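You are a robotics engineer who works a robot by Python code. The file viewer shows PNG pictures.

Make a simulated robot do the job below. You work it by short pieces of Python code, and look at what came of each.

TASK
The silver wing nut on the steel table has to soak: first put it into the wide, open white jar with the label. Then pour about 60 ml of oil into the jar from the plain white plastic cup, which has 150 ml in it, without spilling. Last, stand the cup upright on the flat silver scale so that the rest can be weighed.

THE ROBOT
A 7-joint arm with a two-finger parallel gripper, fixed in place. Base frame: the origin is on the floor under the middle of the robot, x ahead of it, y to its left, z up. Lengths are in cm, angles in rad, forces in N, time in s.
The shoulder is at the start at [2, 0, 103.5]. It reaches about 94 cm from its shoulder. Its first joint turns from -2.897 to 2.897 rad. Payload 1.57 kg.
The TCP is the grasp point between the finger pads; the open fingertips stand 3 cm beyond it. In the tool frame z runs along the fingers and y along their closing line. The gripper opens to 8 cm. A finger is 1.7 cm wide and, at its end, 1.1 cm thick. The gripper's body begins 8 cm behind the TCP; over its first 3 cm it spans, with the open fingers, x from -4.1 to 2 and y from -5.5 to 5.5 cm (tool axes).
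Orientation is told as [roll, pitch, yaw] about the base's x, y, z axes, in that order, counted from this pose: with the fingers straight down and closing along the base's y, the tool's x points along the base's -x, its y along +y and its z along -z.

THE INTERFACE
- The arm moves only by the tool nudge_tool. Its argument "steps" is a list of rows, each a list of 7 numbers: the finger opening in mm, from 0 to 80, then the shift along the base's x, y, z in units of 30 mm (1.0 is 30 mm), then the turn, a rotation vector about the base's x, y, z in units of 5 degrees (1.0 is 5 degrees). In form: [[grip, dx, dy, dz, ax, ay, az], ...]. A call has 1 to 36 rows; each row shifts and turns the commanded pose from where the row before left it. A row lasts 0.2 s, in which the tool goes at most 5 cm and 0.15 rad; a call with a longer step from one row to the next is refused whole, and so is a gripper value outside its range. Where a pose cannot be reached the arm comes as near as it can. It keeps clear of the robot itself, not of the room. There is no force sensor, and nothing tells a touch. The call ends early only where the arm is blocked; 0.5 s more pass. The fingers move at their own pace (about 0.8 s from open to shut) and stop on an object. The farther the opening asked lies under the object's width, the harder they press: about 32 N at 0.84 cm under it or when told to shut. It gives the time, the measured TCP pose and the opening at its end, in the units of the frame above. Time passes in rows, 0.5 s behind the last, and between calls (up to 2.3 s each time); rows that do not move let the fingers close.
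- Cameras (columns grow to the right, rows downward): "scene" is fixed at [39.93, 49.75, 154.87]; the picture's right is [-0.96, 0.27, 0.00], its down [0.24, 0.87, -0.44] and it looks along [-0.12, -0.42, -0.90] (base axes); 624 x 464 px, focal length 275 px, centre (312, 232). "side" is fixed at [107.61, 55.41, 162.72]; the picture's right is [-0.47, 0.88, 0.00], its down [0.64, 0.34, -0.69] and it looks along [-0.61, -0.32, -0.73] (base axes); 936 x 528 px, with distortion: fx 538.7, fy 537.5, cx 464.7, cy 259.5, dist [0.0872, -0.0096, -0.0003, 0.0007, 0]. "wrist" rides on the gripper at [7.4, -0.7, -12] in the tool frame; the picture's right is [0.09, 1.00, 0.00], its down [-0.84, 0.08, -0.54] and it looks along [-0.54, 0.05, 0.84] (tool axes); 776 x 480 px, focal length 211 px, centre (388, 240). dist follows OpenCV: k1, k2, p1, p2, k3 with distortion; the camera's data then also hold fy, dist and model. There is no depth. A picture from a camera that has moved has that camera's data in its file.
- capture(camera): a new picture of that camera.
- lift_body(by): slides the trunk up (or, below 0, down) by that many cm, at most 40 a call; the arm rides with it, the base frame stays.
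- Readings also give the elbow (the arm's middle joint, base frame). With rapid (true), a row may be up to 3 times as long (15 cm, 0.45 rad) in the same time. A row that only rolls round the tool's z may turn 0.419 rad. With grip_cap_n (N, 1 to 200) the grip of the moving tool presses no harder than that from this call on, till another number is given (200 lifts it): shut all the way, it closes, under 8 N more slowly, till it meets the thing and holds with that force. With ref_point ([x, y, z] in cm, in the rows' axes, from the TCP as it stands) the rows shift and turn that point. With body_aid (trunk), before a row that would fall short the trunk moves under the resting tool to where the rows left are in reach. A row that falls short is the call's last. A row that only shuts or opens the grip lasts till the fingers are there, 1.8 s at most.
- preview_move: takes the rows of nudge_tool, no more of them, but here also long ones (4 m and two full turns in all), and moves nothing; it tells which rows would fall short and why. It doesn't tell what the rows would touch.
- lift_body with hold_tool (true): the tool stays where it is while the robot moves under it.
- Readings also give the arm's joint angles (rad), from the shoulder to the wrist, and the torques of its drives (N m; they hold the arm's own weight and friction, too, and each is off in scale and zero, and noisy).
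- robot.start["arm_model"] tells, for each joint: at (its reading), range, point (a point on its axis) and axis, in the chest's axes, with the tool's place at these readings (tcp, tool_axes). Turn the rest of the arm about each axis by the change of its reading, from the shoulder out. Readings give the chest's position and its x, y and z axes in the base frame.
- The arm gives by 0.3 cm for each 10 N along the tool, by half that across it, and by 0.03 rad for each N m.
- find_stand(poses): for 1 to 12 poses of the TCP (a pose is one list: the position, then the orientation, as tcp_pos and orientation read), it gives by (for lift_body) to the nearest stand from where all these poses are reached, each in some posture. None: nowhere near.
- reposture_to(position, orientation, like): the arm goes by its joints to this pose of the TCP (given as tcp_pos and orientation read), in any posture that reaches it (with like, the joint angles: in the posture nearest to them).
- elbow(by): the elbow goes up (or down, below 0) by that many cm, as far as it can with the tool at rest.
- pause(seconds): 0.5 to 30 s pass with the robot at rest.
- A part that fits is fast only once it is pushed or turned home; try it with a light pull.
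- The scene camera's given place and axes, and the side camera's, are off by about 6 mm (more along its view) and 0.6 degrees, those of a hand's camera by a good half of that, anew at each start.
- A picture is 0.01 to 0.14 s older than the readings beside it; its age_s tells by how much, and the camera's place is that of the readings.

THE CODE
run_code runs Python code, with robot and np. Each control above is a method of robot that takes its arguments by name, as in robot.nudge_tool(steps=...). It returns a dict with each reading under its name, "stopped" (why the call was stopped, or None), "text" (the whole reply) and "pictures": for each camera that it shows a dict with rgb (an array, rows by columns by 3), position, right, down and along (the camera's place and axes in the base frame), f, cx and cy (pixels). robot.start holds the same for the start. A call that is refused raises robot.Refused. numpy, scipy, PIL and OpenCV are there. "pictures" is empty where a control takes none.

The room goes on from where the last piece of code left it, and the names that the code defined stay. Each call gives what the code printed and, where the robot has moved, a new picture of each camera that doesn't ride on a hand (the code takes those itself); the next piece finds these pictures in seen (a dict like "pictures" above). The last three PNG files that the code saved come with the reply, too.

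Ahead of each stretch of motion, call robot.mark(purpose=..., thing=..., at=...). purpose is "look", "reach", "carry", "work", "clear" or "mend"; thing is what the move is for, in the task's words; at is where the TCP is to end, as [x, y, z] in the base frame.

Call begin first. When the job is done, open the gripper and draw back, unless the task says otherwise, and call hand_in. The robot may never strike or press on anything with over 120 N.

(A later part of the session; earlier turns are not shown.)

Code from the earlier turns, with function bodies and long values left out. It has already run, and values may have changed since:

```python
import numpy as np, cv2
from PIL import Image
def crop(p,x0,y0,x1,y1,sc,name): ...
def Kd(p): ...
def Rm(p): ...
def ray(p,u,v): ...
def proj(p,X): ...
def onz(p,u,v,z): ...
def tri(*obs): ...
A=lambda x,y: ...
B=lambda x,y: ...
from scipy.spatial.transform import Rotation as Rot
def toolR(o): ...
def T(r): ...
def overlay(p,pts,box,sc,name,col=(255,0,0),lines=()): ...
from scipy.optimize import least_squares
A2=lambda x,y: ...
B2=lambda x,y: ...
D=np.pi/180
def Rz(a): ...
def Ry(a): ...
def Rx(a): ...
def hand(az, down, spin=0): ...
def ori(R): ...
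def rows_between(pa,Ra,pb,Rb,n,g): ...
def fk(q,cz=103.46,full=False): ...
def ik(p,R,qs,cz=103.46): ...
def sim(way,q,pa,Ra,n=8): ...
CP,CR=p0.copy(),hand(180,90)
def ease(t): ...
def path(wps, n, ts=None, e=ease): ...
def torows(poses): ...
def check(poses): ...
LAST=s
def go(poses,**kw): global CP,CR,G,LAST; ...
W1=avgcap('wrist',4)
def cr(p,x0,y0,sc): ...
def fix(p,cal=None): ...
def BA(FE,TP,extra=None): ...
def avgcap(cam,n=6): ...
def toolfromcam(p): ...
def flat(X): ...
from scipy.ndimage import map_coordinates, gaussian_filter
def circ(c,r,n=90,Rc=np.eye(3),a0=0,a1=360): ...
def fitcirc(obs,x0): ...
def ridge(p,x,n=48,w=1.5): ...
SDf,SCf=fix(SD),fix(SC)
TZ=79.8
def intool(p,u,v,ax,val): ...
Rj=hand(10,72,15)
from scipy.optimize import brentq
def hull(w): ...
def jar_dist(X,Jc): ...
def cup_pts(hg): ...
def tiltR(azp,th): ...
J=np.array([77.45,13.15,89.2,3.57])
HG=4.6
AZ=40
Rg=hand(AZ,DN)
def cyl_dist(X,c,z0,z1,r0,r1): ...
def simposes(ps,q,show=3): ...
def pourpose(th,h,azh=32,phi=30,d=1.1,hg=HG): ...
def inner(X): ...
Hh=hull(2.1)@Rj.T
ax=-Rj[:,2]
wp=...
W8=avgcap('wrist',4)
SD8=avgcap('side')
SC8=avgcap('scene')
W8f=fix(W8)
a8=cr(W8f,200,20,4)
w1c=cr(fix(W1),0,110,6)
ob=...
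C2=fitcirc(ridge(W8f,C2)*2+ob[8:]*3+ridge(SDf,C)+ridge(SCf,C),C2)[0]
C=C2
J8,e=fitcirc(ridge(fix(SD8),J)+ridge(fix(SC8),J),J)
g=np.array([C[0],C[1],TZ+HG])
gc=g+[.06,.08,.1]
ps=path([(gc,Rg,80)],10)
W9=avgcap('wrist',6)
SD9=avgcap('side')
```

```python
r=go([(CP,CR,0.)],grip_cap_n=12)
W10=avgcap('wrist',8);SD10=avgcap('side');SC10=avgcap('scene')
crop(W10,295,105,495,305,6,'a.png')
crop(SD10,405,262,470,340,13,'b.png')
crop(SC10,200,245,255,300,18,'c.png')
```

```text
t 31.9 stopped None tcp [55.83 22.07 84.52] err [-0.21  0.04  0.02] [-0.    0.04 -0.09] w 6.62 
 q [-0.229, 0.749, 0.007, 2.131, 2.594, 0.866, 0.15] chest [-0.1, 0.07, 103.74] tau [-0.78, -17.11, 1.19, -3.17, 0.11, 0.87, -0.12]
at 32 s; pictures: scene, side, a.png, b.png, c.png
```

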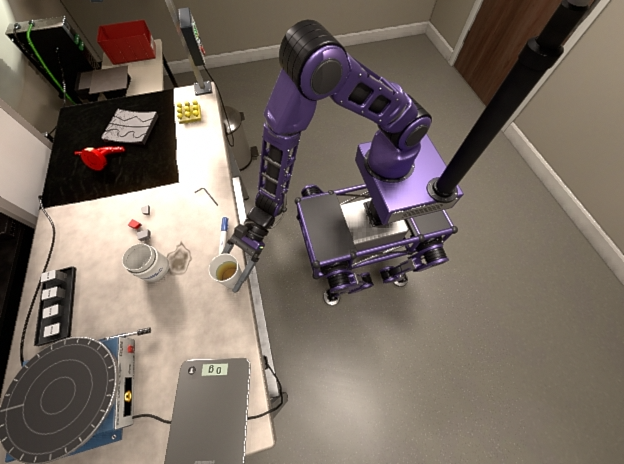

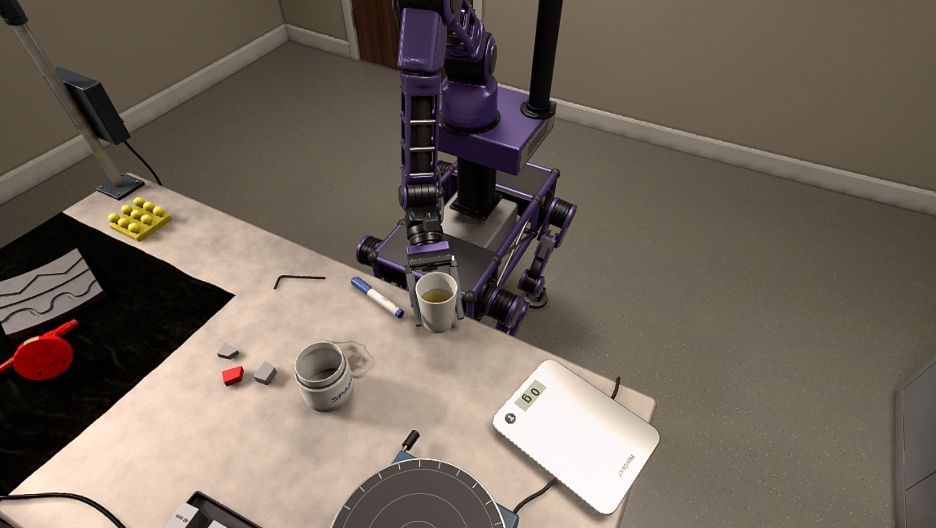

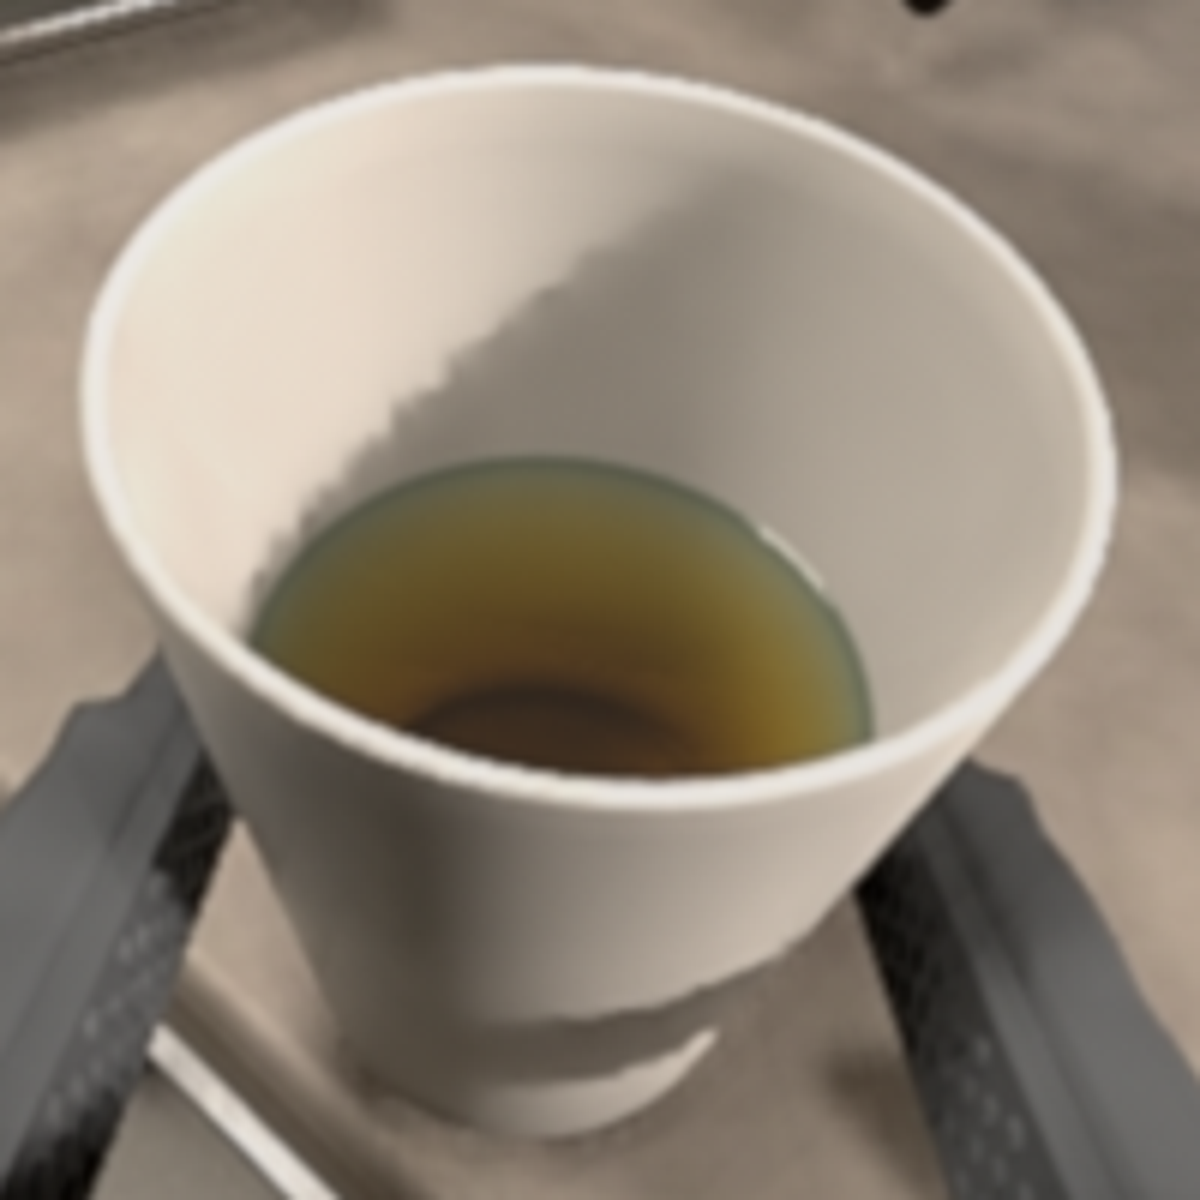

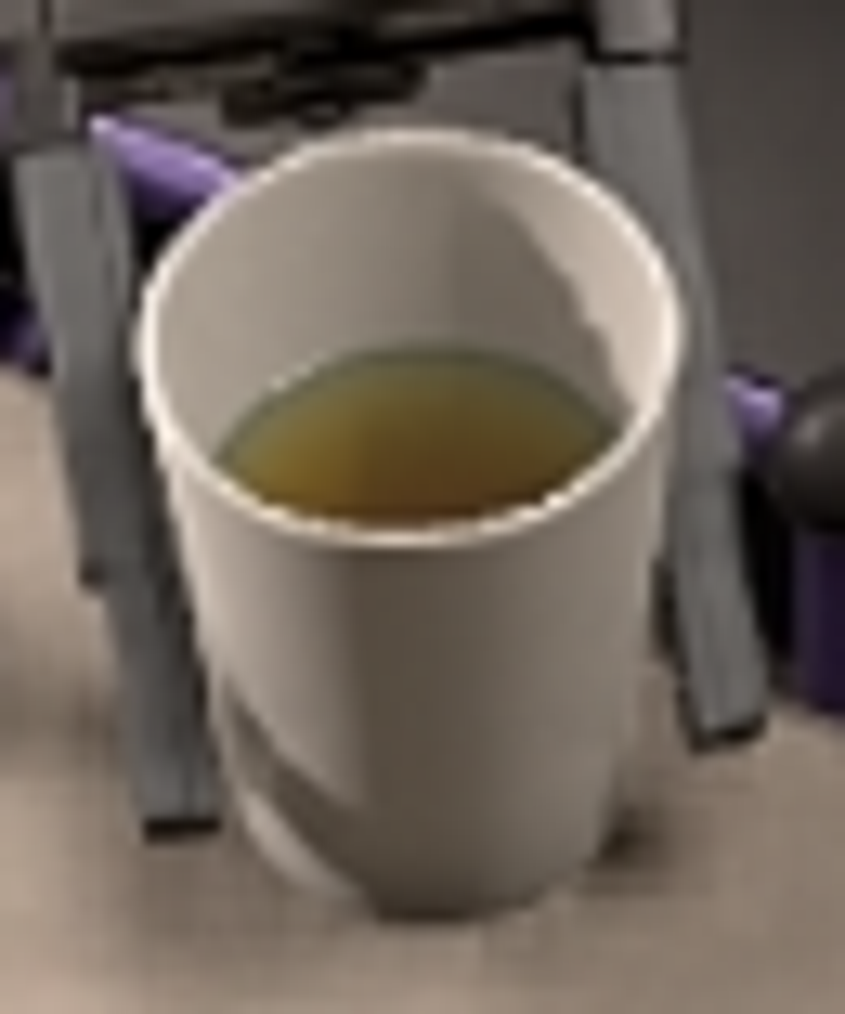

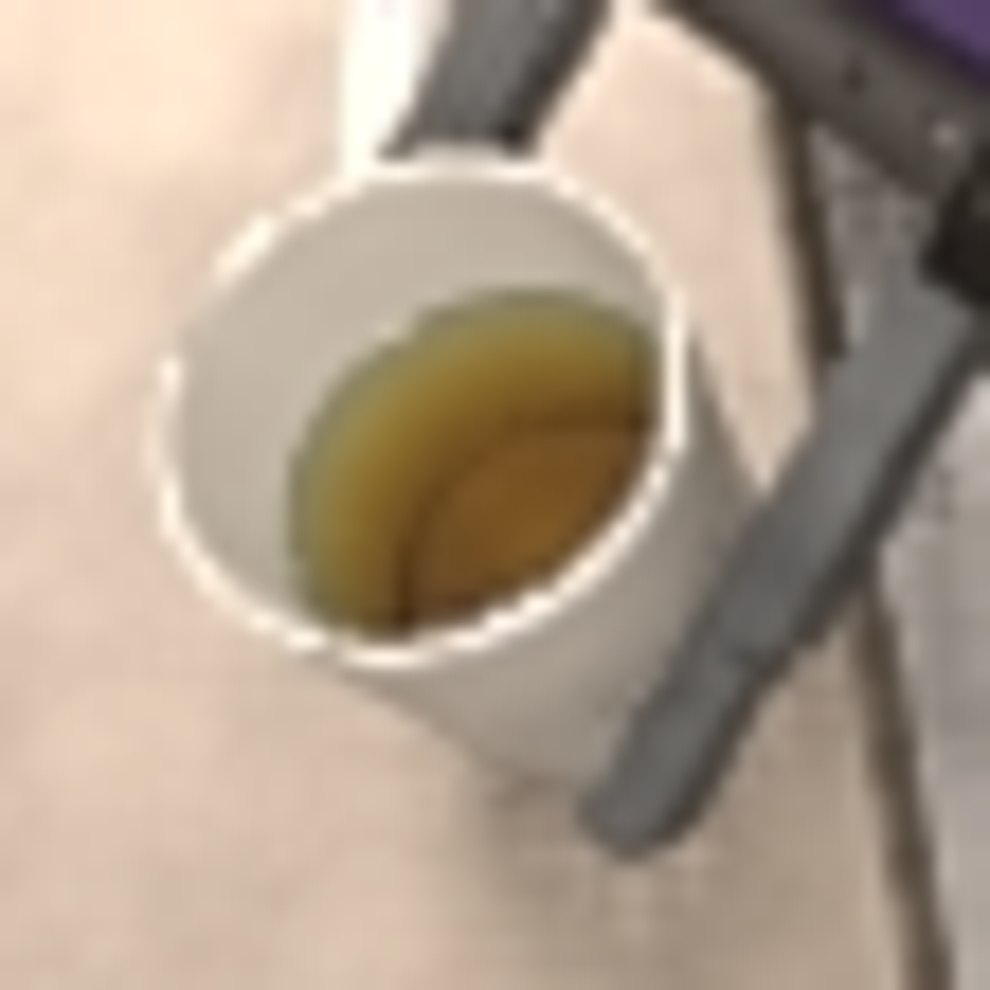

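```python
W10f=fix(W10);a10=cr(W10f,295,105,6)
def cdist(p,pts,c,r,Rc=np.eye(3)):
    q=proj(p,circ(c,r,721,Rc))[:-1];uv=np.array(pts);d=q[None]-uv[:,None];i=np.argmin((d**2).sum(2),1);t=q[(i+1)%720]-q[i-1];t/=np.linalg.norm(t,axis=1)[:,None];dd=d[np.arange(len(uv)),i];return dd[:,0]*t[:,1]-dd[:,1]*t[:,0]
def edgepts(p,c,r,chan,w=3,n=72,Rc=np.eye(3),amin=0,amax=360,thr=4,sign=1):
    q=proj(p,circ(c,r,n+1,Rc,amin,amax));q2=proj(p,circ(c,r*1.02,n+1,Rc,amin,amax));out=[]
    for i in range(1,n):
        t=q[i+1]-q[i-1];t/=np.linalg.norm(t);nn=np.array([-t[1],t[0]]);nn*=np.sign(nn@(q2[i]-q[i]));ss=np.arange(-w,w+.01,.1)
        prof=np.mean([map_coordinates(chan,(q[i]+k*t+ss[:,None]*nn)[:,::-1].T,order=3) for k in(-1,0,1)],0)
        gr=sign*np.gradient(prof,.1);j=np.argmax(gr)
        if 0<j<len(ss)-1 and gr[j]>thr: out.append(q[i]+ss[j]*nn)
    return np.array(out)
P_=lambda L,f:np.array([f(*q)[1:] for q in L])
rim=P_([(545,74),(300,135),(140,260),(93,400),(150,580),(300,705),(480,775),(660,796),(860,765),(1020,670),(1103,480),(1050,310),(900,170),(720,95)],a10)
r_=least_squares(lambda x:cdist(W10f,rim,x[:3],3.6),C[:3]);print(r_.x,np.round(r_.fun,1))
rim=np.array([o[1:] for o in ridge(W10f,[*r_.x,3.6],72,w=2)]);print(len(rim))
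liq=P_([(540,455),(400,480),(310,540),(250,635),(680,480),(790,560),(850,640),(874,730)],a10)
flo=P_([(540,695),(460,710),(620,712),(680,750)],a10)
sil=P_([(165,650),(240,820),(335,1035),(970,750),(855,888),(720,1040)],a10)
bot=P_([(540,1138),(440,1118),(650,1105)],a10)
def sil_res(p,pts,c,ro,k,Rc=np.eye(3)):
    ax=Rc[:,2];apex=np.array(c)-ax*ro/k;out=[]
    for u,v in pts:
        o,r=ray(p,u,v);n=np.cross(r,apex-o);n/=np.linalg.norm(n);out.append((abs(n@ax)-np.sin(np.arctan(k)))*600)
    return np.array(out)
def tl(a,b): return Rot.from_rotvec([a*D,b*D,0]).as_matrix()
for RM in(3.55,3.6,3.65):
    def f(x,v=False):
        c=x[:3];k,dl,df,db=x[3:7];Rc=tl(*x[7:9]);ax=Rc[:,2];ri=RM-.085;ro=RM+.085
        e=[cdist(W10f,rim,c,RM,Rc)/.3,cdist(W10f,liq,c-ax*dl,ri-k*dl,Rc)/.4,cdist(W10f,flo,c-ax*df,ri-k*df,Rc)/2,sil_res(W10f,sil,c,ro,k,Rc)/1,cdist(W10f,bot,c-ax*db,ro-k*db-.1,Rc)/1.5,x[7:9]/.5]
        if v: print([np.round(q,1) if len(q)<10 else q.std() for q in e])
        return np.concatenate(e)
    r_=least_squares(f,[*C[:3],.085,4.3,9.6,10,0,0],diff_step=1e-5,x_scale=[1,1,1,.01,1,1,1,1,1],loss='soft_l1');x=r_.x;f(x,True)
    k,dl,df=x[3:6];r1=RM-.085-k*dl;r2=RM-.085-k*df
    print(RM,np.round(x,3),'vol',np.pi*(df-dl)/3*(r1*r1+r1*r2+r2*r2),'grip width',2*(RM+.085-k*(x[2]-85.4)))
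```

```text
[56.12169882 22.2288112  89.61071543] [ 0.4 -1.5 -0.6  0.3  1.3  0.1 -0.5 -0.6 -0.1  0.1 -0.1  0.2  0.4  0.6]
70
[np.float64(1.4607586781941522), array([ 1.5,  1.7,  0.1, -1.6,  2.1, -2.2, -2.3, -2.3]), array([ 0.1, -0.5,  0.2,  0. ]), array([-0.1,  0.1,  0.5,  0.1,  0.7,  0.6]), array([-0. , -0.2,  0.6]), array([-1.2,  1.8])]
3.55 [ 5.6005e+01  2.2161e+01  8.9798e+01  8.7000e-02  3.9290e+00  7.8740e+00
  9.7830e+00 -6.0200e-01  9.1800e-01] vol 108.03807422051187 grip width 6.503602446225835
[np.float64(1.4607429268900045), array([ 1.5,  1.7,  0.1, -1.7,  2.2, -2.2, -2.3, -2.3]), array([ 0.1, -0.5,  0.2,  0. ]), array([-0.1,  0.1,  0.5,  0.2,  0.7,  0.6]), array([-0. , -0.2,  0.6]), array([-1.2,  1.8])]
3.6 [ 5.6089e+01  2.2220e+01  8.9712e+01  8.7000e-02  3.9860e+00  7.9880e+00
  9.9120e+00 -6.0200e-01  9.1800e-01] vol 112.82068736144434 grip width 6.619831024489848
[np.float64(1.4607054601645164), array([ 1.6,  1.7,  0.1, -1.7,  2.2, -2.2, -2.3, -2.3]), array([ 0.1, -0.5,  0.2,  0. ]), array([-0.1,  0.1,  0.5,  0.2,  0.7,  0.6]), array([-0. , -0.2,  0.6]), array([-1.2,  1.8])]
3.65 [ 5.6173e+01  2.2278e+01  8.9625e+01  8.7000e-02  4.0440e+00  8.1010e+00
  1.0041e+01 -6.0200e-01  9.1800e-01] vol 117.74635571002295 grip width 6.736071042403618
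at 32 s; pictures: none, as the robot has not moved
```

```python
def yel(p):
    a=p['rgb'].astype(float);return a.mean(2)
c=x[:3]*0+[56.089,22.22,89.712];Rc=tl(-.6,.92)
E=edgepts(W10f,c-Rc[:,2]*4.0,3.2,yel(W10),w=4,n=50,Rc=Rc,amin=-50,amax=105,thr=5);print(len(E))
im=np.array(Image.fromarray(W10['rgb']).crop((295,105,495,305)).resize((1200,1200),Image.BICUBIC))
for u,v in list(E)+list(rim): cv2.circle(im,(int((u+.5-295)*6),int((v+.5-105)*6)),2,(255,0,0),-1)
Image.fromarray(im).save('a.png')
r_=least_squares(lambda x:cdist(W10f,rim,x[:3],3.6,tl(*x[3:])),[*c,0,0],diff_step=1e-5,loss='soft_l1',f_scale=.2);print('rim free tilt',r_.x,np.round(r_.fun,1))
r0=least_squares(lambda x:cdist(W10f,rim,x[:3],3.6),[*c],diff_step=1e-5,loss='soft_l1',f_scale=.2);print('rim level',r0.x,r0.fun.std())
for cc,Rc in((r_.x[:3],tl(*r_.x[3:])),(r0.x,np.eye(3))):
    r2=least_squares(lambda x:cdist(W10f,E,cc-Rc[:,2]*x[0],x[1],Rc),[4,3.2],diff_step=1e-5,loss='soft_l1',f_scale=.2);print(r2.x,np.round(r2.fun,1))
```

```text
49
rim free tilt [56.08903028 22.22048817 89.71185046 -0.6530106   0.91239664] [ 0.1  0.   0.2  0.   0.   0.2  0.1  0.1  0.2  0.3  0.5  0.5  0.1  0.1
  0.   0.  -0.1  0.  -0.2 -0.1 -0.1 -0.2 -0.2 -0.1 -0.1 -0.1  0.1 -0.2
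 -0.1  0.   0.3  0.6  0.9  0.8  0.9  1.1 -0.1 -0.4 -0.3 -0.2 -0.1 -0.1
  0.1  0.   0.2 -0.3 -0.2 -0.4 -0.1 -0.3 -0.4  2.1  1.4  1.1  0.8  0.4
  0.2  0.   0.2 -0.1 -0.1 -0.3 -0.2 -0.1 -0.3 -0.2 -0.1 -0.2 -0.2 -0.1]
rim level [56.0965325  22.23292957 89.66331822] 0.7753302201814263
[3.83749215 3.04961915] [ 0.   0.1 -0.   0.  -0.1 -0.1 -0.1 -0.2 -0.9 -1.  -1.1 -1.1 -1.1 -1.1
 -1.2 -1.  -0.4 -0.1  0.  -0.  -0.  -0.1  0.   0.   0.   0.1 -0.   0.
  0.1  0.1  0.   0.1  0.1  0.1  0.   0.1  0.1  0.   0.1  0.1  0.2  0.2
  0.1  0.1  0.1  0.2  4.1  3.4  0.4]
[4.021062   3.13832443] [-0.1  0.  -0.   0.1 -0.  -0.   0.  -0.1 -0.8 -0.9 -1.  -1.  -1.  -1.
 -1.2 -0.9 -0.4 -0.   0.1  0.  -0.  -0.   0.   0.   0.   0.1 -0.  -0.
  0.1  0.1  0.   0.   0.   0.1  0.   0.   0.1  0.   0.1  0.1  0.2  0.1
  0.1  0.1  0.   0.1  4.   3.3  0.2]
at 32 s; pictures: a.png
```

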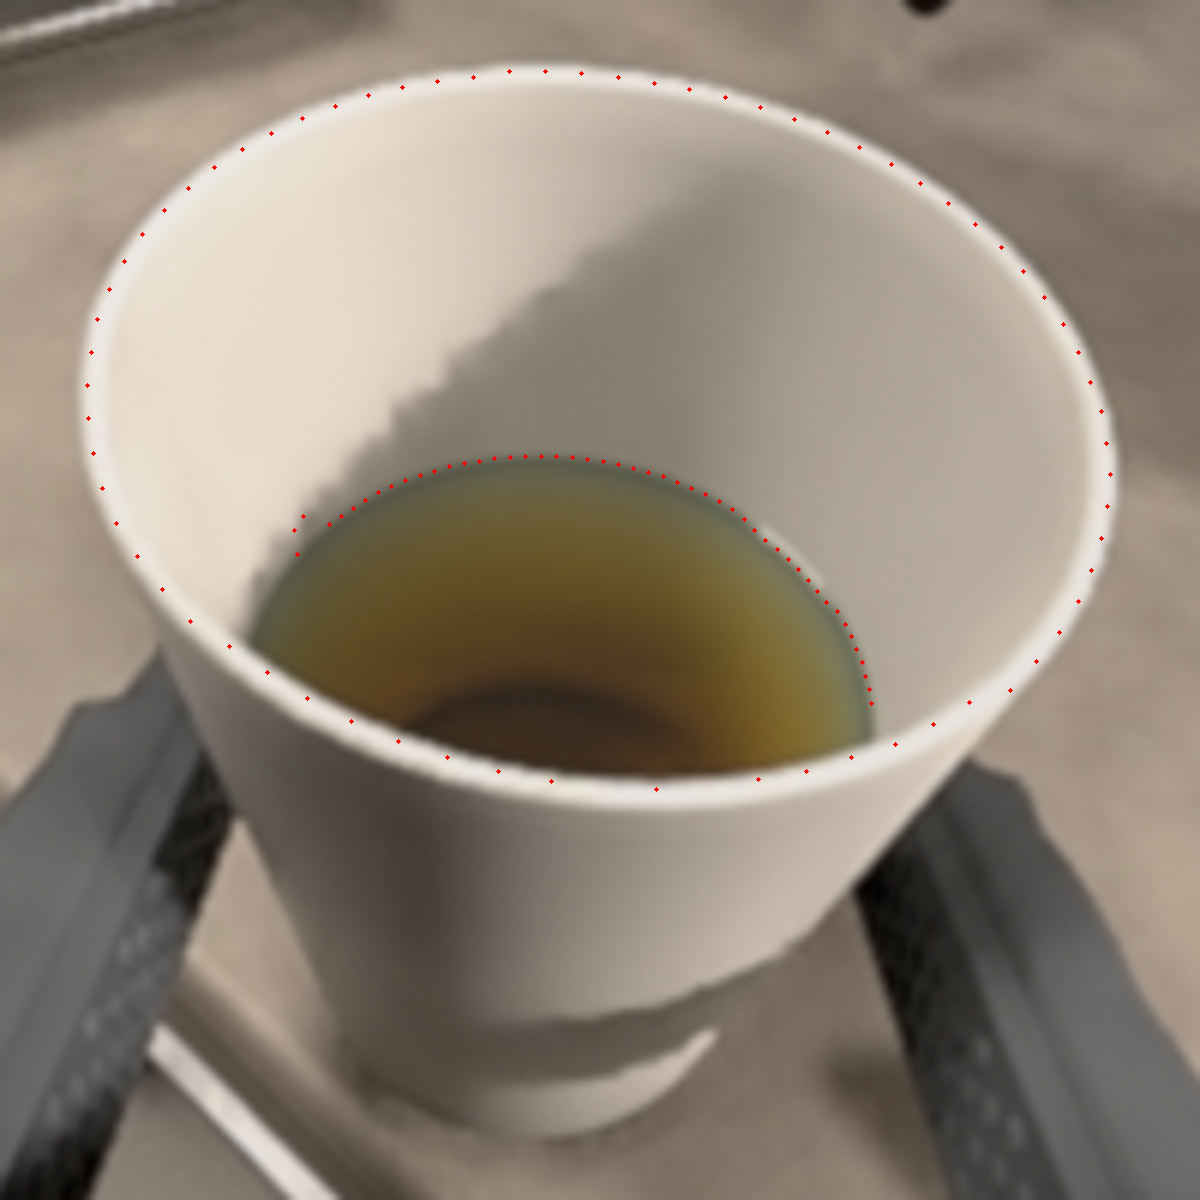

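```python
def rimedges(p,c,Rc,RM=3.6):
    g_=yel(p)
    Eo=edgepts(p,c,RM+.09,g_,w=1.8,n=120,Rc=Rc,thr=9,sign=-1);Ei=edgepts(p,c,RM-.09,g_,w=1.8,n=120,Rc=Rc,thr=9,sign=1);return Eo,Ei
Eo,Ei=rimedges(W10f,c,tl(-.4,.6));print(len(Eo),len(Ei))
RO=3.69
def fr(x): Rc=tl(*x[4:6]);return np.r_[cdist(W10f,Eo,x[:3],RO,Rc),cdist(W10f,Ei,x[:3],x[3],Rc)]
r_=least_squares(fr,[*c,3.5,0.01,0.01],diff_step=1e-5,loss='soft_l1',f_scale=.2);print(r_.x,r_.fun.std())
Eg=np.delete(E,list(range(8,18))+[46,47,48],0)
def f(x,v=False):
    c=x[:3];ri,k,dl,db=x[3:7];Rc=tl(*x[7:9]);ax=Rc[:,2]
    e=[cdist(W10f,Eo,c,RO,Rc)/.3,cdist(W10f,Ei,c,ri,Rc)/.3,cdist(W10f,Eg,c-ax*dl,ri-k*dl+x[9],Rc)/.3,sil_res(W10f,sil,c,RO,k,Rc)/.7,cdist(W10f,bot,c-ax*db,RO-k*db-.1,Rc)/1.5,x[7:9]/.3,[x[9]/.03]]
    if v: print([np.round(q,1) if len(q)<10 else round(q.std(),2) for q in e])
    return np.concatenate(e)
r_=least_squares(f,[*c,3.52,.085,4.1,10,0.01,0.01,0.01],diff_step=1e-5,x_scale=[1,1,1,1,.01,1,1,1,1,1],loss='soft_l1');x=r_.x;f(x,True);np.set_printoptions(suppress=True);print(np.round(x,3))
XC=x.copy()
def vol(th,lev,ri,k,df,n=400):
    # liquid under a plane that meets the lowest generator 'lev' cm below the rim (along the axis); th in degrees
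    z=-(np.arange(n)+.5)*df/n;r=ri+k*z;y0=ri-k*lev
    if th<1e-6: return (np.pi*r*r*(z<-lev)).sum()*df/n
    a=np.clip((y0+(z+lev)/np.tan(th*D))/r,-1,1);return (r*r*(np.arccos(a)-a*np.sqrt(1-a*a))).sum()*df/n
def cone(ri,k,a,b): r1,r2=ri-k*a,ri-k*b;return np.pi*(b-a)/3*(r1*r1+r1*r2+r2*r2)
for ri,k,dl in[(x[3],x[4],x[5]),(x[3],x[4],x[5]+.1),(x[3]-.05,x[4],x[5]),(x[3],x[4]+.01,x[5])]:
    df=brentq(lambda d:cone(ri,k,dl,d)-150,6,14);print(round(ri,3),round(k,3),round(dl,2),'floor',round(df,2),[round(brentq(lambda t:vol(t,0,ri,k,df)-V,10,89),1) for V in(150,120,105,100,95,90,85,80)])
print('grip width',2*(RO-x[4]*(x[2]-85.4)))
```

```text
118 85
[5.61181155e+01 2.22329337e+01 8.96385878e+01 3.49940891e+00
 3.06876330e-04 1.19195878e-01] 0.2991008985552076
[np.float64(0.7), np.float64(1.27), np.float64(0.23), array([-0.1, -0. , -0. ,  0.1,  0.7,  0.4]), array([ 0. , -0.2,  0.5]), array([0.1, 0.5]), array([-2.1])]
[56.118 22.232 89.639  3.499  0.074  3.998 10.086  0.023  0.147 -0.063]
3.499 0.074 4.0 floor 9.27 [50.0, 56.1, 58.8, 59.7, 60.6, 61.5, 62.5, 63.4]
3.499 0.074 4.1 floor 9.4 [50.7, 56.7, 59.3, 60.2, 61.1, 62.0, 62.9, 63.9]
3.449 0.074 4.0 floor 9.48 [50.4, 56.7, 59.4, 60.3, 61.2, 62.1, 63.0, 64.0]
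3.499 0.084 4.0 floor 9.56 [50.1, 56.4, 59.2, 60.0, 60.9, 61.8, 62.8, 63.7]
grip width 6.749550320889181
at 32 s; pictures: none, as the robot has not moved
```

```python
tg=toolfromcam(W10);print(tg[0])
cT=tg[1].T@(XC[:3]-tg[0])          # rim centre in the tool frame
RcT=tg[1].T@np.eye(3)              # cup axes in the tool frame
print('rim centre in tool',cT, 'rel',XC[:3]-tg[0])
J=np.array([77.38,13.0,89.15,3.6]);AZH=32;AZP=-28;u=np.array([np.cos(AZP*D),np.sin(AZP*D),0])
Rup=Rz(AZH-AZ)@tg[1]
def pour(th,h,d):
    R=tiltR(AZP,th)@Rup;lipT=cT+Rup.T@u*3.6
    return J[:3]-u*d+[0,0,h]-R@lipT,R
cupT=np.vstack([cT+circ([0,0,-z],3.69-.074*z,48)@RcT.T for z in np.linspace(0,10.1,35)]);ALL=np.vstack([cupT,hull(6.62)])
def clear(p,R): X=p+ALL@R.T;return jar_dist(X,J).min(),X[:,2].min()
for th in(44,50,54,58,62,64):
    print(th,[(d,next(round(h,1) for h in np.arange(1,9,.1) if all(clear(*pour(th,hh,d))[0]>.8 for hh in(h,h+.5,h+1,h+2)))) for d in(.6,.9,1.2)])
def tiltof(R): return np.degrees(np.arccos((R@RcT)[2,2]))
def show(ps,every=2):
    q=np.array(LAST['joint angles'])
    for i,(p,R,gg) in enumerate(ps):
        q2,e=ik(p,R,q,LAST['chest position'][2])
        if i%every==0 or i==len(ps)-1: print(i,np.round(p,1),'tilt %.1f'%tiltof(R),'jar %.1f zmin %.1f'%clear(p,R),np.round(q2,2),'dq %.2f e %.2f'%(np.abs(q2-q).max(),e))
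        q=q2
wp=[(CP+[.4,-.1,3.5],CR,0),((61.5,20.3,91.5),Rz(-3)@CR,0),(*pour(14,7.3,5.6),0),(*pour(30,6,2.6),0),(*pour(44,4.5,1.0),0)]
ps=path(wp,32,ts=[0,.11,.33,.6,.8,1]);check(ps);show(ps)
```

```text
[55.85787409 22.06983608 84.37288196]
rim centre in tool [ 4.82717065  0.04556998 -2.1255723 ] rel [0.25998211 0.16193682 5.26572849]
44 [(0.6, np.float64(6.4)), (0.9, np.float64(6.2)), (1.2, np.float64(6.0))]
50 [(0.6, np.float64(5.8)), (0.9, np.float64(5.4)), (1.2, np.float64(3.9))]
54 [(0.6, np.float64(5.1)), (0.9, np.float64(3.6)), (1.2, np.float64(3.2))]
58 [(0.6, np.float64(3.3)), (0.9, np.float64(2.9)), (1.2, np.float64(2.4))]
62 [(0.6, np.float64(2.6)), (0.9, np.float64(2.3)), (1.2, np.float64(2.2))]
64 [(0.6, np.float64(2.3)), (0.9, np.float64(2.2)), (1.2, np.float64(2.0))]
max step cm 1.44 rad 0.065 every row is in reach
0 [56.  22.  84.6] tilt 0.1 jar 13.6 zmin 79.8 [-0.23  0.75  0.01  2.13  2.59  0.87  0.15] dq 0.00 e 0.00
2 [56.1 22.  85.3] tilt 0.1 jar 13.6 zmin 80.5 [-0.23  0.73  0.01  2.13  2.59  0.85  0.16] dq 0.01 e 0.00
4 [56.2 22.  86.6] tilt 0.1 jar 13.5 zmin 81.8 [-0.22  0.7   0.01  2.14  2.57  0.83  0.18] dq 0.02 e 0.00
6 [56.5 21.9 88.1] tilt 0.1 jar 13.2 zmin 83.2 [-0.22  0.66  0.02  2.14  2.55  0.8   0.2 ] dq 0.02 e 0.00
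8 [57.5 21.6 89.5] tilt 0.1 jar 12.2 zmin 84.7 [-0.21  0.63  0.02  2.12  2.53  0.75  0.24] dq 0.02 e 0.00
10 [59.7 20.9 90.9] tilt 0.1 jar 10.2 zmin 86.1 [-0.18  0.62  0.02  2.06  2.49  0.7   0.29] dq 0.03 e 0.00
12 [62.1 20.1 91.6] tilt 1.3 jar 7.9 zmin 86.7 [-0.15  0.64  0.04  1.98  2.43  0.63  0.38] dq 0.06 e 0.00
14 [64.7 19.1 92. ] tilt 6.3 jar 5.4 zmin 86.8 [-0.07  0.66  0.1   1.88  2.27  0.53  0.58] dq 0.11 e 0.00
16 [67.1 18.1 92.2] tilt 11.4 jar 3.0 zmin 86.8 [0.01 0.7  0.18 1.77 2.05 0.44 0.84] dq 0.13 e 0.00
18 [68.5 17.5 92.3] tilt 17.6 jar 1.7 zmin 86.8 [0.04 0.73 0.2  1.68 1.74 0.42 1.22] dq 0.24 e 0.00
20 [69.3 17.  92.4] tilt 24.9 jar 0.9 zmin 86.7 [0.01 0.76 0.11 1.58 1.46 0.51 1.61] dq 0.17 e 0.00
22 [69.9 16.7 92.5] tilt 31.2 jar 0.4 zmin 86.7 [-0.02  0.79  0.05  1.5   1.32  0.62  1.85] dq 0.10 e 0.00
24 [70.3 16.5 92.5] tilt 36.1 jar 0.3 zmin 86.7 [-0.03  0.82  0.01  1.43  1.25  0.7   2.  ] dq 0.07 e 0.00
26 [70.5 16.4 92.5] tilt 39.9 jar 0.2 zmin 86.8 [-0.04  0.84 -0.01  1.38  1.21  0.77  2.1 ] dq 0.05 e 0.00
28 [70.7 16.3 92.5] tilt 42.5 jar 0.2 zmin 86.8 [-0.04  0.86 -0.03  1.34  1.19  0.81  2.16] dq 0.03 e 0.00
30 [70.7 16.3 92.5] tilt 43.8 jar 0.2 zmin 86.8 [-0.04  0.87 -0.03  1.32  1.18  0.84  2.19] dq 0.01 e 0.00
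31 [70.7 16.3 92.5] tilt 44.0 jar 0.2 zmin 86.8 [-0.04  0.87 -0.03  1.32  1.17  0.84  2.2 ] dq 0.00 e 0.00
at 32 s; pictures: scene, side
```

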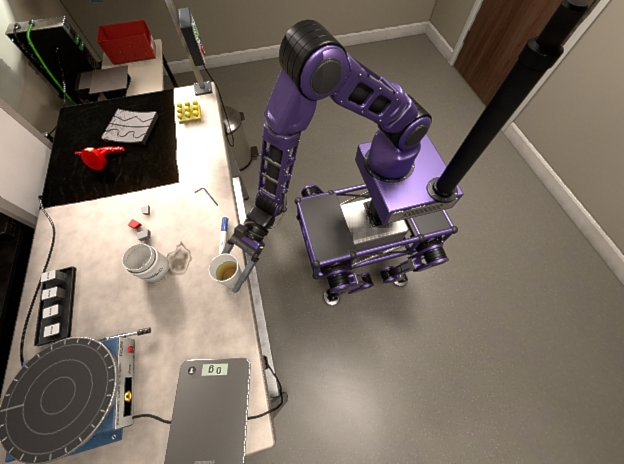

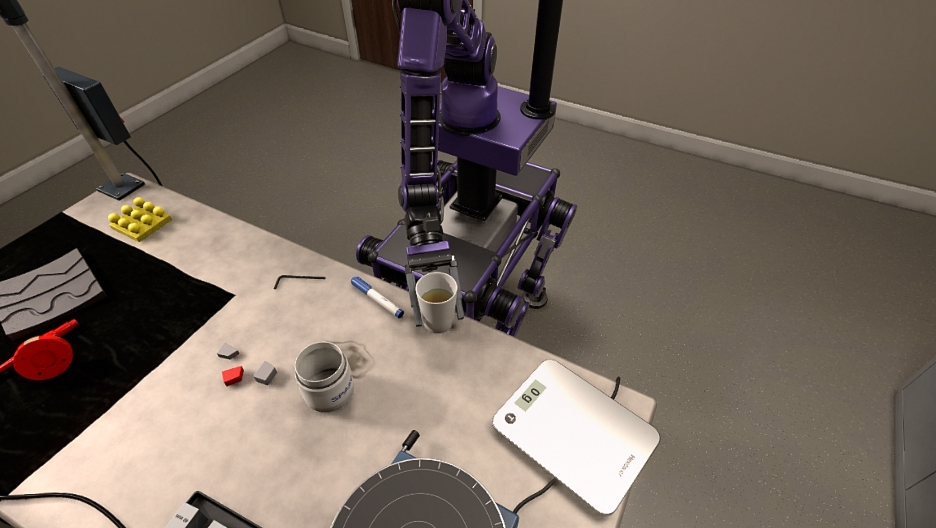

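```python
def setpour(azh,azp):
    global AZH,AZP,u,Rup
    AZH,AZP=azh,azp;u=np.array([np.cos(AZP*D),np.sin(AZP*D),0]);Rup=Rz(AZH-AZ)@tg[1]
for azh,azp in[(32,-28),(28,-17),(22,-13),(20,-8),(15,-5)]:
    setpour(azh,azp);print(azh,azp)
    for d in(.8,1.2):
        print('  d',d,[(th,next(round(float(h),1) for h in np.arange(1,9,.1) if all(clear(*pour(th,hh,d))[0]>.8 for hh in(h,h+.5,h+1,h+2)))) for th in(44,50,54,58,62)])
    q=np.array([-0.04,0.87,-0.03,1.32,1.17,0.84,2.2])
    for th in(44,64):
        q,e=ik(*pour(th,3,1),q,103.7);print('  ',np.round(q,2),round(e,2))
```

```text
32 -28
  d 0.8 [(44, 6.3), (50, 5.6), (54, 3.7), (58, 3.1), (62, 2.3)]
  d 1.2 [(44, 6.0), (50, 3.9), (54, 3.2), (58, 2.4), (62, 2.2)]
   [-0.03  0.89 -0.02  1.32  1.19  0.82  2.17] 0.0
   [-0.01  1.   -0.06  1.06  1.1   1.16  2.59] 0.0
28 -17
  d 0.8 [(44, 6.0), (50, 4.9), (54, 3.4), (58, 2.6), (62, 2.3)]
  d 1.2 [(44, 5.7), (50, 3.6), (54, 2.7), (58, 2.4), (62, 2.2)]
   [-0.13  0.87 -0.16  1.28  1.01  0.86  2.36] 0.0
   [-0.1   1.04 -0.2   0.88  0.91  1.3   2.78] 0.0
22 -13
  d 0.8 [(44, 5.2), (50, 3.3), (54, 2.9), (58, 2.6), (62, 2.3)]
  d 1.2 [(44, 3.8), (50, 3.0), (54, 2.7), (58, 2.4), (62, 2.2)]
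   [-0.23  0.86 -0.26  1.27  0.92  0.83  2.51] 0.0
   [-0.16  1.06 -0.3   0.81  0.83  1.35  2.89] 0.0
20 -8
  d 0.8 [(44, 3.8), (50, 3.3), (54, 2.9), (58, 2.6), (62, 2.3)]
  d 1.2 [(44, 3.5), (50, 3.0), (54, 2.7), (58, 2.4), (62, 2.2)]
   [-0.28  0.86 -0.33  1.25  0.85  0.85  2.57] 0.0
   [-0.19  1.09 -0.37  0.72  0.77  1.42  2.93] 0.0
15 -5
  d 0.8 [(44, 3.8), (50, 3.3), (54, 2.9), (58, 2.6), (62, 2.3)]
  d 1.2 [(44, 3.5), (50, 3.0), (54, 2.7), (58, 2.4), (62, 2.2)]
   [-0.37  0.87 -0.43  1.25  0.78  0.84  2.68] 0.0
   [-0.24  1.11 -0.45  0.66  0.72  1.45  3.  ] 0.0
at 32 s; pictures: none, as the robot has not moved
```

```python
setpour(25,-10)
wp=[(CP+[.4,-.15,3.5],CR,0),((61.3,19.5,91.7),tiltR(AZP,2)@Rz(-4)@CR,0),(*pour(17,7.2,5.0),0),(*pour(32,5.9,2.5),0),(*pour(44,4.4,1.15),0)]
for w_ in wp: print(np.round(w_[0],1))
ps=path(wp,31,ts=[0,.11,.33,.63,.82,1]);show(ps)
check(ps+[(*pour(th,h,1.0),0) for th,h in[(50,3.6),(55,3),(60,2.7),(63,2.6),(66,2.6)]])
show([(*pour(th,h,1.0),0) for th,h in[(30,7),(44,4.4),(50,3.6),(55,3),(60,2.7),(63,2.6),(66,2.6)]],1)
```

```text
[56.4 21.9 88. ]
[61.3 19.5 91.7]
[67.3 14.6 92.4]
[68.9 14.4 92.6]
[69.9 14.2 92.5]
0 [56.  22.  84.6] tilt 0.1 jar 13.6 zmin 79.8 [-0.23  0.75  0.01  2.13  2.59  0.87  0.15] dq 0.00 e 0.00
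2 [56.1 22.  85.3] tilt 0.1 jar 13.6 zmin 80.5 [-0.23  0.73  0.01  2.13  2.59  0.85  0.16] dq 0.01 e 0.00
4 [56.2 22.  86.7] tilt 0.1 jar 13.4 zmin 81.9 [-0.22  0.69  0.01  2.14  2.57  0.83  0.18] dq 0.02 e 0.00
6 [56.5 21.8 88.2] tilt 0.1 jar 13.1 zmin 83.4 [-0.21  0.65  0.02  2.14  2.55  0.79  0.21] dq 0.02 e 0.00
8 [57.8 21.3 89.8] tilt 0.8 jar 11.8 zmin 85.0 [-0.2   0.62  0.02  2.11  2.52  0.73  0.26] dq 0.03 e 0.00
10 [60.1 20.2 91.3] tilt 1.5 jar 9.7 zmin 86.4 [-0.16  0.61  0.03  2.05  2.46  0.66  0.34] dq 0.04 e 0.00
12 [62.3 18.8 91.9] tilt 4.2 jar 7.4 zmin 86.8 [-0.12  0.61  0.06  1.98  2.38  0.57  0.46] dq 0.08 e 0.00
14 [64.5 16.8 92.2] tilt 9.2 jar 4.9 zmin 86.9 [-0.03  0.63  0.13  1.89  2.23  0.42  0.65] dq 0.11 e 0.00
16 [66.5 15.1 92.4] tilt 14.3 jar 3.1 zmin 86.9 [0.08 0.65 0.25 1.79 1.97 0.27 0.93] dq 0.15 e 0.00
18 [67.7 14.5 92.5] tilt 20.4 jar 2.2 zmin 86.9 [-0.01  0.66  0.12  1.69  1.42  0.3   1.61] dq 0.44 e 0.00
20 [68.5 14.4 92.6] tilt 27.6 jar 1.6 zmin 86.8 [-0.15  0.7  -0.09  1.57  1.14  0.49  2.03] dq 0.17 e 0.00
22 [69.1 14.3 92.6] tilt 33.6 jar 1.3 zmin 86.8 [-0.2   0.75 -0.18  1.46  1.01  0.64  2.23] dq 0.09 e 0.00
24 [69.5 14.3 92.6] tilt 38.0 jar 1.1 zmin 86.8 [-0.21  0.79 -0.23  1.37  0.95  0.74  2.35] dq 0.05 e 0.00
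26 [69.7 14.2 92.5] tilt 41.3 jar 1.1 zmin 86.8 [-0.22  0.82 -0.25  1.31  0.92  0.82  2.43] dq 0.04 e 0.00
28 [69.8 14.2 92.5] tilt 43.3 jar 1.1 zmin 86.8 [-0.21  0.84 -0.26  1.26  0.9   0.87  2.47] dq 0.02 e 0.00
30 [69.9 14.2 92.5] tilt 44.0 jar 1.1 zmin 86.7 [-0.21  0.85 -0.26  1.25  0.9   0.89  2.48] dq 0.00 e 0.00
max step cm 1.54 rad 0.105 every row is in reach
0 [70.5 14.1 93.5] tilt 30.0 jar 1.0 zmin 87.7 [-0.53  0.87 -0.73  1.44  1.46  0.86  2.05] dq 1.90 e 0.00
1 [70.  14.2 92.5] tilt 44.0 jar 1.0 zmin 86.7 [-0.47  0.97 -0.77  1.24  1.3   1.11  2.36] dq 0.31 e 0.00
2 [69.9 14.2 92.3] tilt 50.0 jar 1.1 zmin 86.8 [-0.43  1.02 -0.77  1.13  1.26  1.23  2.47] dq 0.12 e 0.00
3 [69.9 14.2 92.3] tilt 55.0 jar 1.1 zmin 86.9 [-0.39  1.06 -0.76  1.02  1.24  1.33  2.57] dq 0.11 e 0.00
4 [70.  14.2 92.6] tilt 60.0 jar 1.1 zmin 87.4 [-0.34  1.11 -0.75  0.89  1.22  1.43  2.68] dq 0.13 e 0.00
5 [70.  14.2 92.8] tilt 63.0 jar 1.2 zmin 87.8 [-0.3   1.15 -0.75  0.8   1.21  1.5   2.75] dq 0.09 e 0.00
6 [70.1 14.1 93.1] tilt 66.0 jar 1.4 zmin 88.2 [-0.26  1.19 -0.74  0.69  1.21  1.57  2.82] dq 0.11 e 0.00
at 32 s; pictures: scene, side
```

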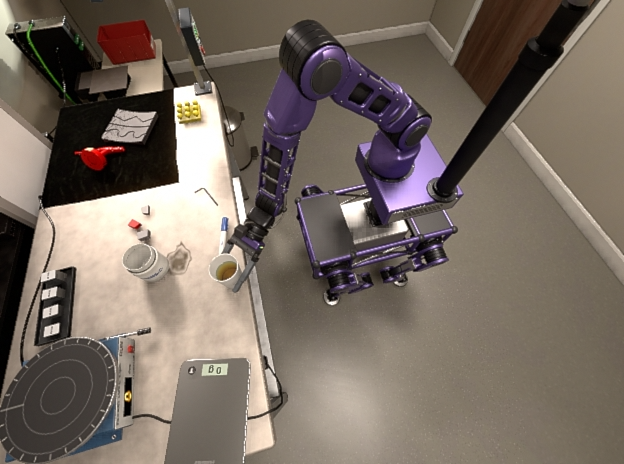

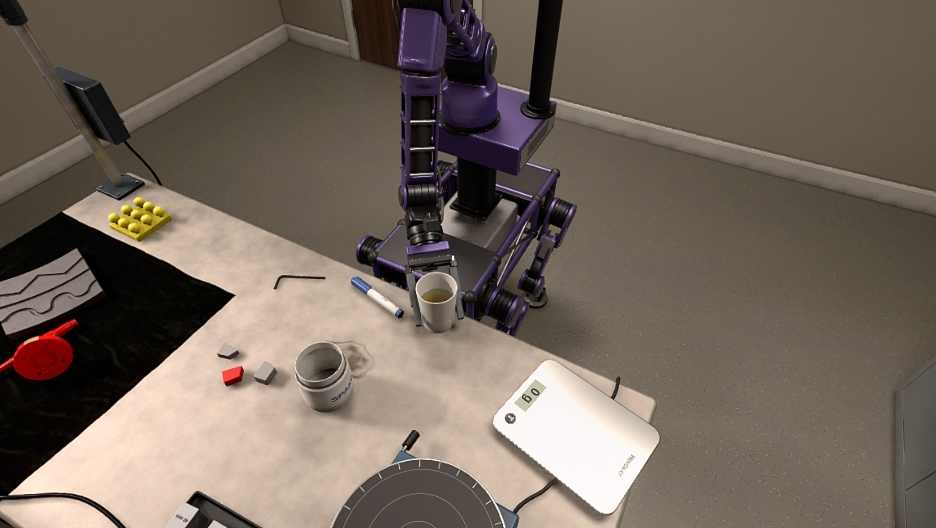

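```python
def pour(th,h,d,azh=25):
    Ru=Rz(azh-AZ)@tg[1];R=tiltR(AZP,th)@Ru;lipT=cT+Ru.T@u*3.6
    return J[:3]-u*d+[0,0,h]-R@lipT,R
wp=[(CP+[.4,-.15,3.5],CR,0),((60.8,19.7,91.7),tiltR(AZP,2)@CR,0),(*pour(17,7.5,6.2,38),0),(*pour(32,6.2,3.2,32),0),(*pour(44,4.4,1.2),0)]
ps=path(wp,33,ts=[0,.1,.29,.56,.78,1]);show(ps);check(ps)
```

```text
0 [56.  22.  84.6] tilt 0.1 jar 13.6 zmin 79.8 [-0.23  0.75  0.01  2.13  2.59  0.87  0.15] dq 0.00 e 0.00
2 [56.1 22.  85.3] tilt 0.1 jar 13.6 zmin 80.5 [-0.23  0.73  0.01  2.13  2.59  0.85  0.16] dq 0.01 e 0.00
4 [56.2 22.  86.6] tilt 0.1 jar 13.5 zmin 81.8 [-0.22  0.69  0.01  2.14  2.57  0.83  0.18] dq 0.02 e 0.00
6 [56.5 21.9 88.2] tilt 0.1 jar 13.1 zmin 83.3 [-0.21  0.66  0.02  2.14  2.54  0.79  0.21] dq 0.02 e 0.00
8 [57.7 21.3 89.8] tilt 0.8 jar 12.0 zmin 84.9 [-0.18  0.63  0.03  2.1   2.47  0.74  0.28] dq 0.04 e 0.00
10 [59.8 20.3 91.3] tilt 1.6 jar 10.0 zmin 86.4 [-0.13  0.62  0.04  2.04  2.36  0.68  0.39] dq 0.06 e 0.00
12 [61.8 18.9 92. ] tilt 4.6 jar 7.9 zmin 86.9 [-0.07  0.62  0.07  1.96  2.19  0.61  0.56] dq 0.12 e 0.00
14 [63.8 16.8 92.4] tilt 9.7 jar 5.5 zmin 87.1 [-0.01  0.64  0.1   1.86  1.92  0.55  0.86] dq 0.16 e 0.00
16 [65.6 15.  92.7] tilt 15.0 jar 3.7 zmin 87.2 [0.   0.66 0.06 1.75 1.64 0.55 1.2 ] dq 0.17 e 0.00
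18 [66.8 14.7 92.8] tilt 20.9 jar 2.7 zmin 87.2 [-0.05  0.69 -0.02  1.66  1.42  0.59  1.52] dq 0.17 e 0.00
20 [67.6 14.5 92.9] tilt 27.1 jar 2.1 zmin 87.1 [-0.12  0.71 -0.11  1.57  1.26  0.65  1.81] dq 0.14 e 0.00
22 [68.3 14.4 92.9] tilt 32.5 jar 1.7 zmin 87.1 [-0.17  0.75 -0.18  1.48  1.14  0.72  2.04] dq 0.10 e 0.00
24 [68.9 14.3 92.8] tilt 36.5 jar 1.4 zmin 87.1 [-0.21  0.78 -0.24  1.41  1.06  0.78  2.2 ] dq 0.07 e 0.00
26 [69.3 14.3 92.7] tilt 39.7 jar 1.2 zmin 86.9 [-0.23  0.81 -0.28  1.34  1.01  0.83  2.31] dq 0.05 e 0.00
28 [69.6 14.2 92.6] tilt 42.0 jar 1.2 zmin 86.8 [-0.24  0.83 -0.31  1.29  0.98  0.88  2.4 ] dq 0.04 e 0.00
30 [69.8 14.2 92.5] tilt 43.5 jar 1.2 zmin 86.8 [-0.25  0.85 -0.33  1.26  0.96  0.9   2.44] dq 0.02 e 0.00
32 [69.8 14.2 92.5] tilt 44.0 jar 1.2 zmin 86.7 [-0.25  0.86 -0.33  1.25  0.95  0.91  2.46] dq 0.00 e 0.00
max step cm 1.50 rad 0.060 every row is in reach
at 32 s; pictures: scene, side
```

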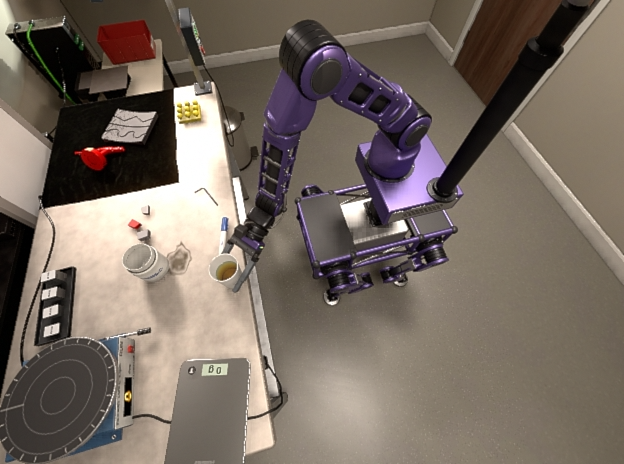

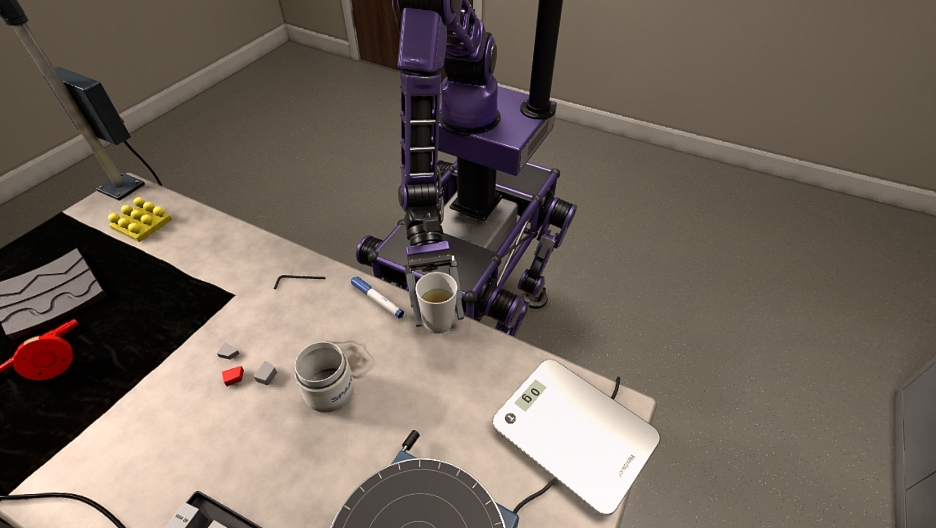

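```python
wp[-1]=(*pour(43,4.5,1.25),0)
ps=path(wp,33,ts=[0,.1,.29,.56,.79,1])
robot.mark(purpose='carry',thing='plain white plastic cup',at=list(map(float,wp[-1][0])))
r=go(ps)
def cupnow(Wp):
    t=toolfromcam(Wp);return t[0]+t[1]@cT,t[1]@RcT
def liqline(c,Rc,V,ri=3.47,k=.078,df=9.45):
    ax=Rc[:,2];th=np.degrees(np.arccos(ax[2]));lev=brentq(lambda l:vol(th,l,ri,k,df)-V,-3,9)
    dn=np.array([0,0,-1.])+ax*ax[2];dn/=np.linalg.norm(dn);sd=np.cross(ax,dn);z0=(c-ax*lev+dn*(ri-k*lev))[2];out=[]
    for a in np.linspace(-np.pi,np.pi,121):
        e=dn*np.cos(a)+sd*np.sin(a);l=(c[2]+ri*e[2]-z0)/(ax[2]+k*e[2]);l=np.clip(l,0,df);out.append(c-ax*l+e*(ri-k*l))
    return np.array(out),th,lev
def look(Vs,n=4):
    Wp=avgcap('wrist',n);S=avgcap('side',n);c,Rc=cupnow(Wp);L=[liqline(c,Rc,V) for V in Vs];print('tilt %.2f'%L[0][1],[round(l[2],2) for l in L])
    overlay(fix(Wp),[],(280,50,540,280),5,'a.png',lines=[circ(c,3.69,Rc=Rc),circ(J[:3],J[3])]+[l[0] for l in L])
    crop(Wp,280,50,540,280,5,'b.png')
    overlay(fix(S),[],(280,270,400,420),7,'c.png',lines=[circ(c,3.6,Rc=Rc),circ(J[:3],J[3])])
    return Wp,S
W11,SD11=look([150])
```

```text
t 39.0 stopped None tcp [69.84 14.3  92.39] err [ 0.04  0.1  -0.05] [0.01 0.06 0.04] w 6.62 
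 q [-0.218, 0.84, -0.264, 1.271, 0.911, 0.867, 2.459] chest [-0.09, 0.07, 103.74] tau [-0.55, -22.5, -0.04, -7.19, 0.48, 0.02, -0.13]
tilt 43.01 [0.9]
at 40 s; pictures: scene, side, a.png, b.png, c.png
```

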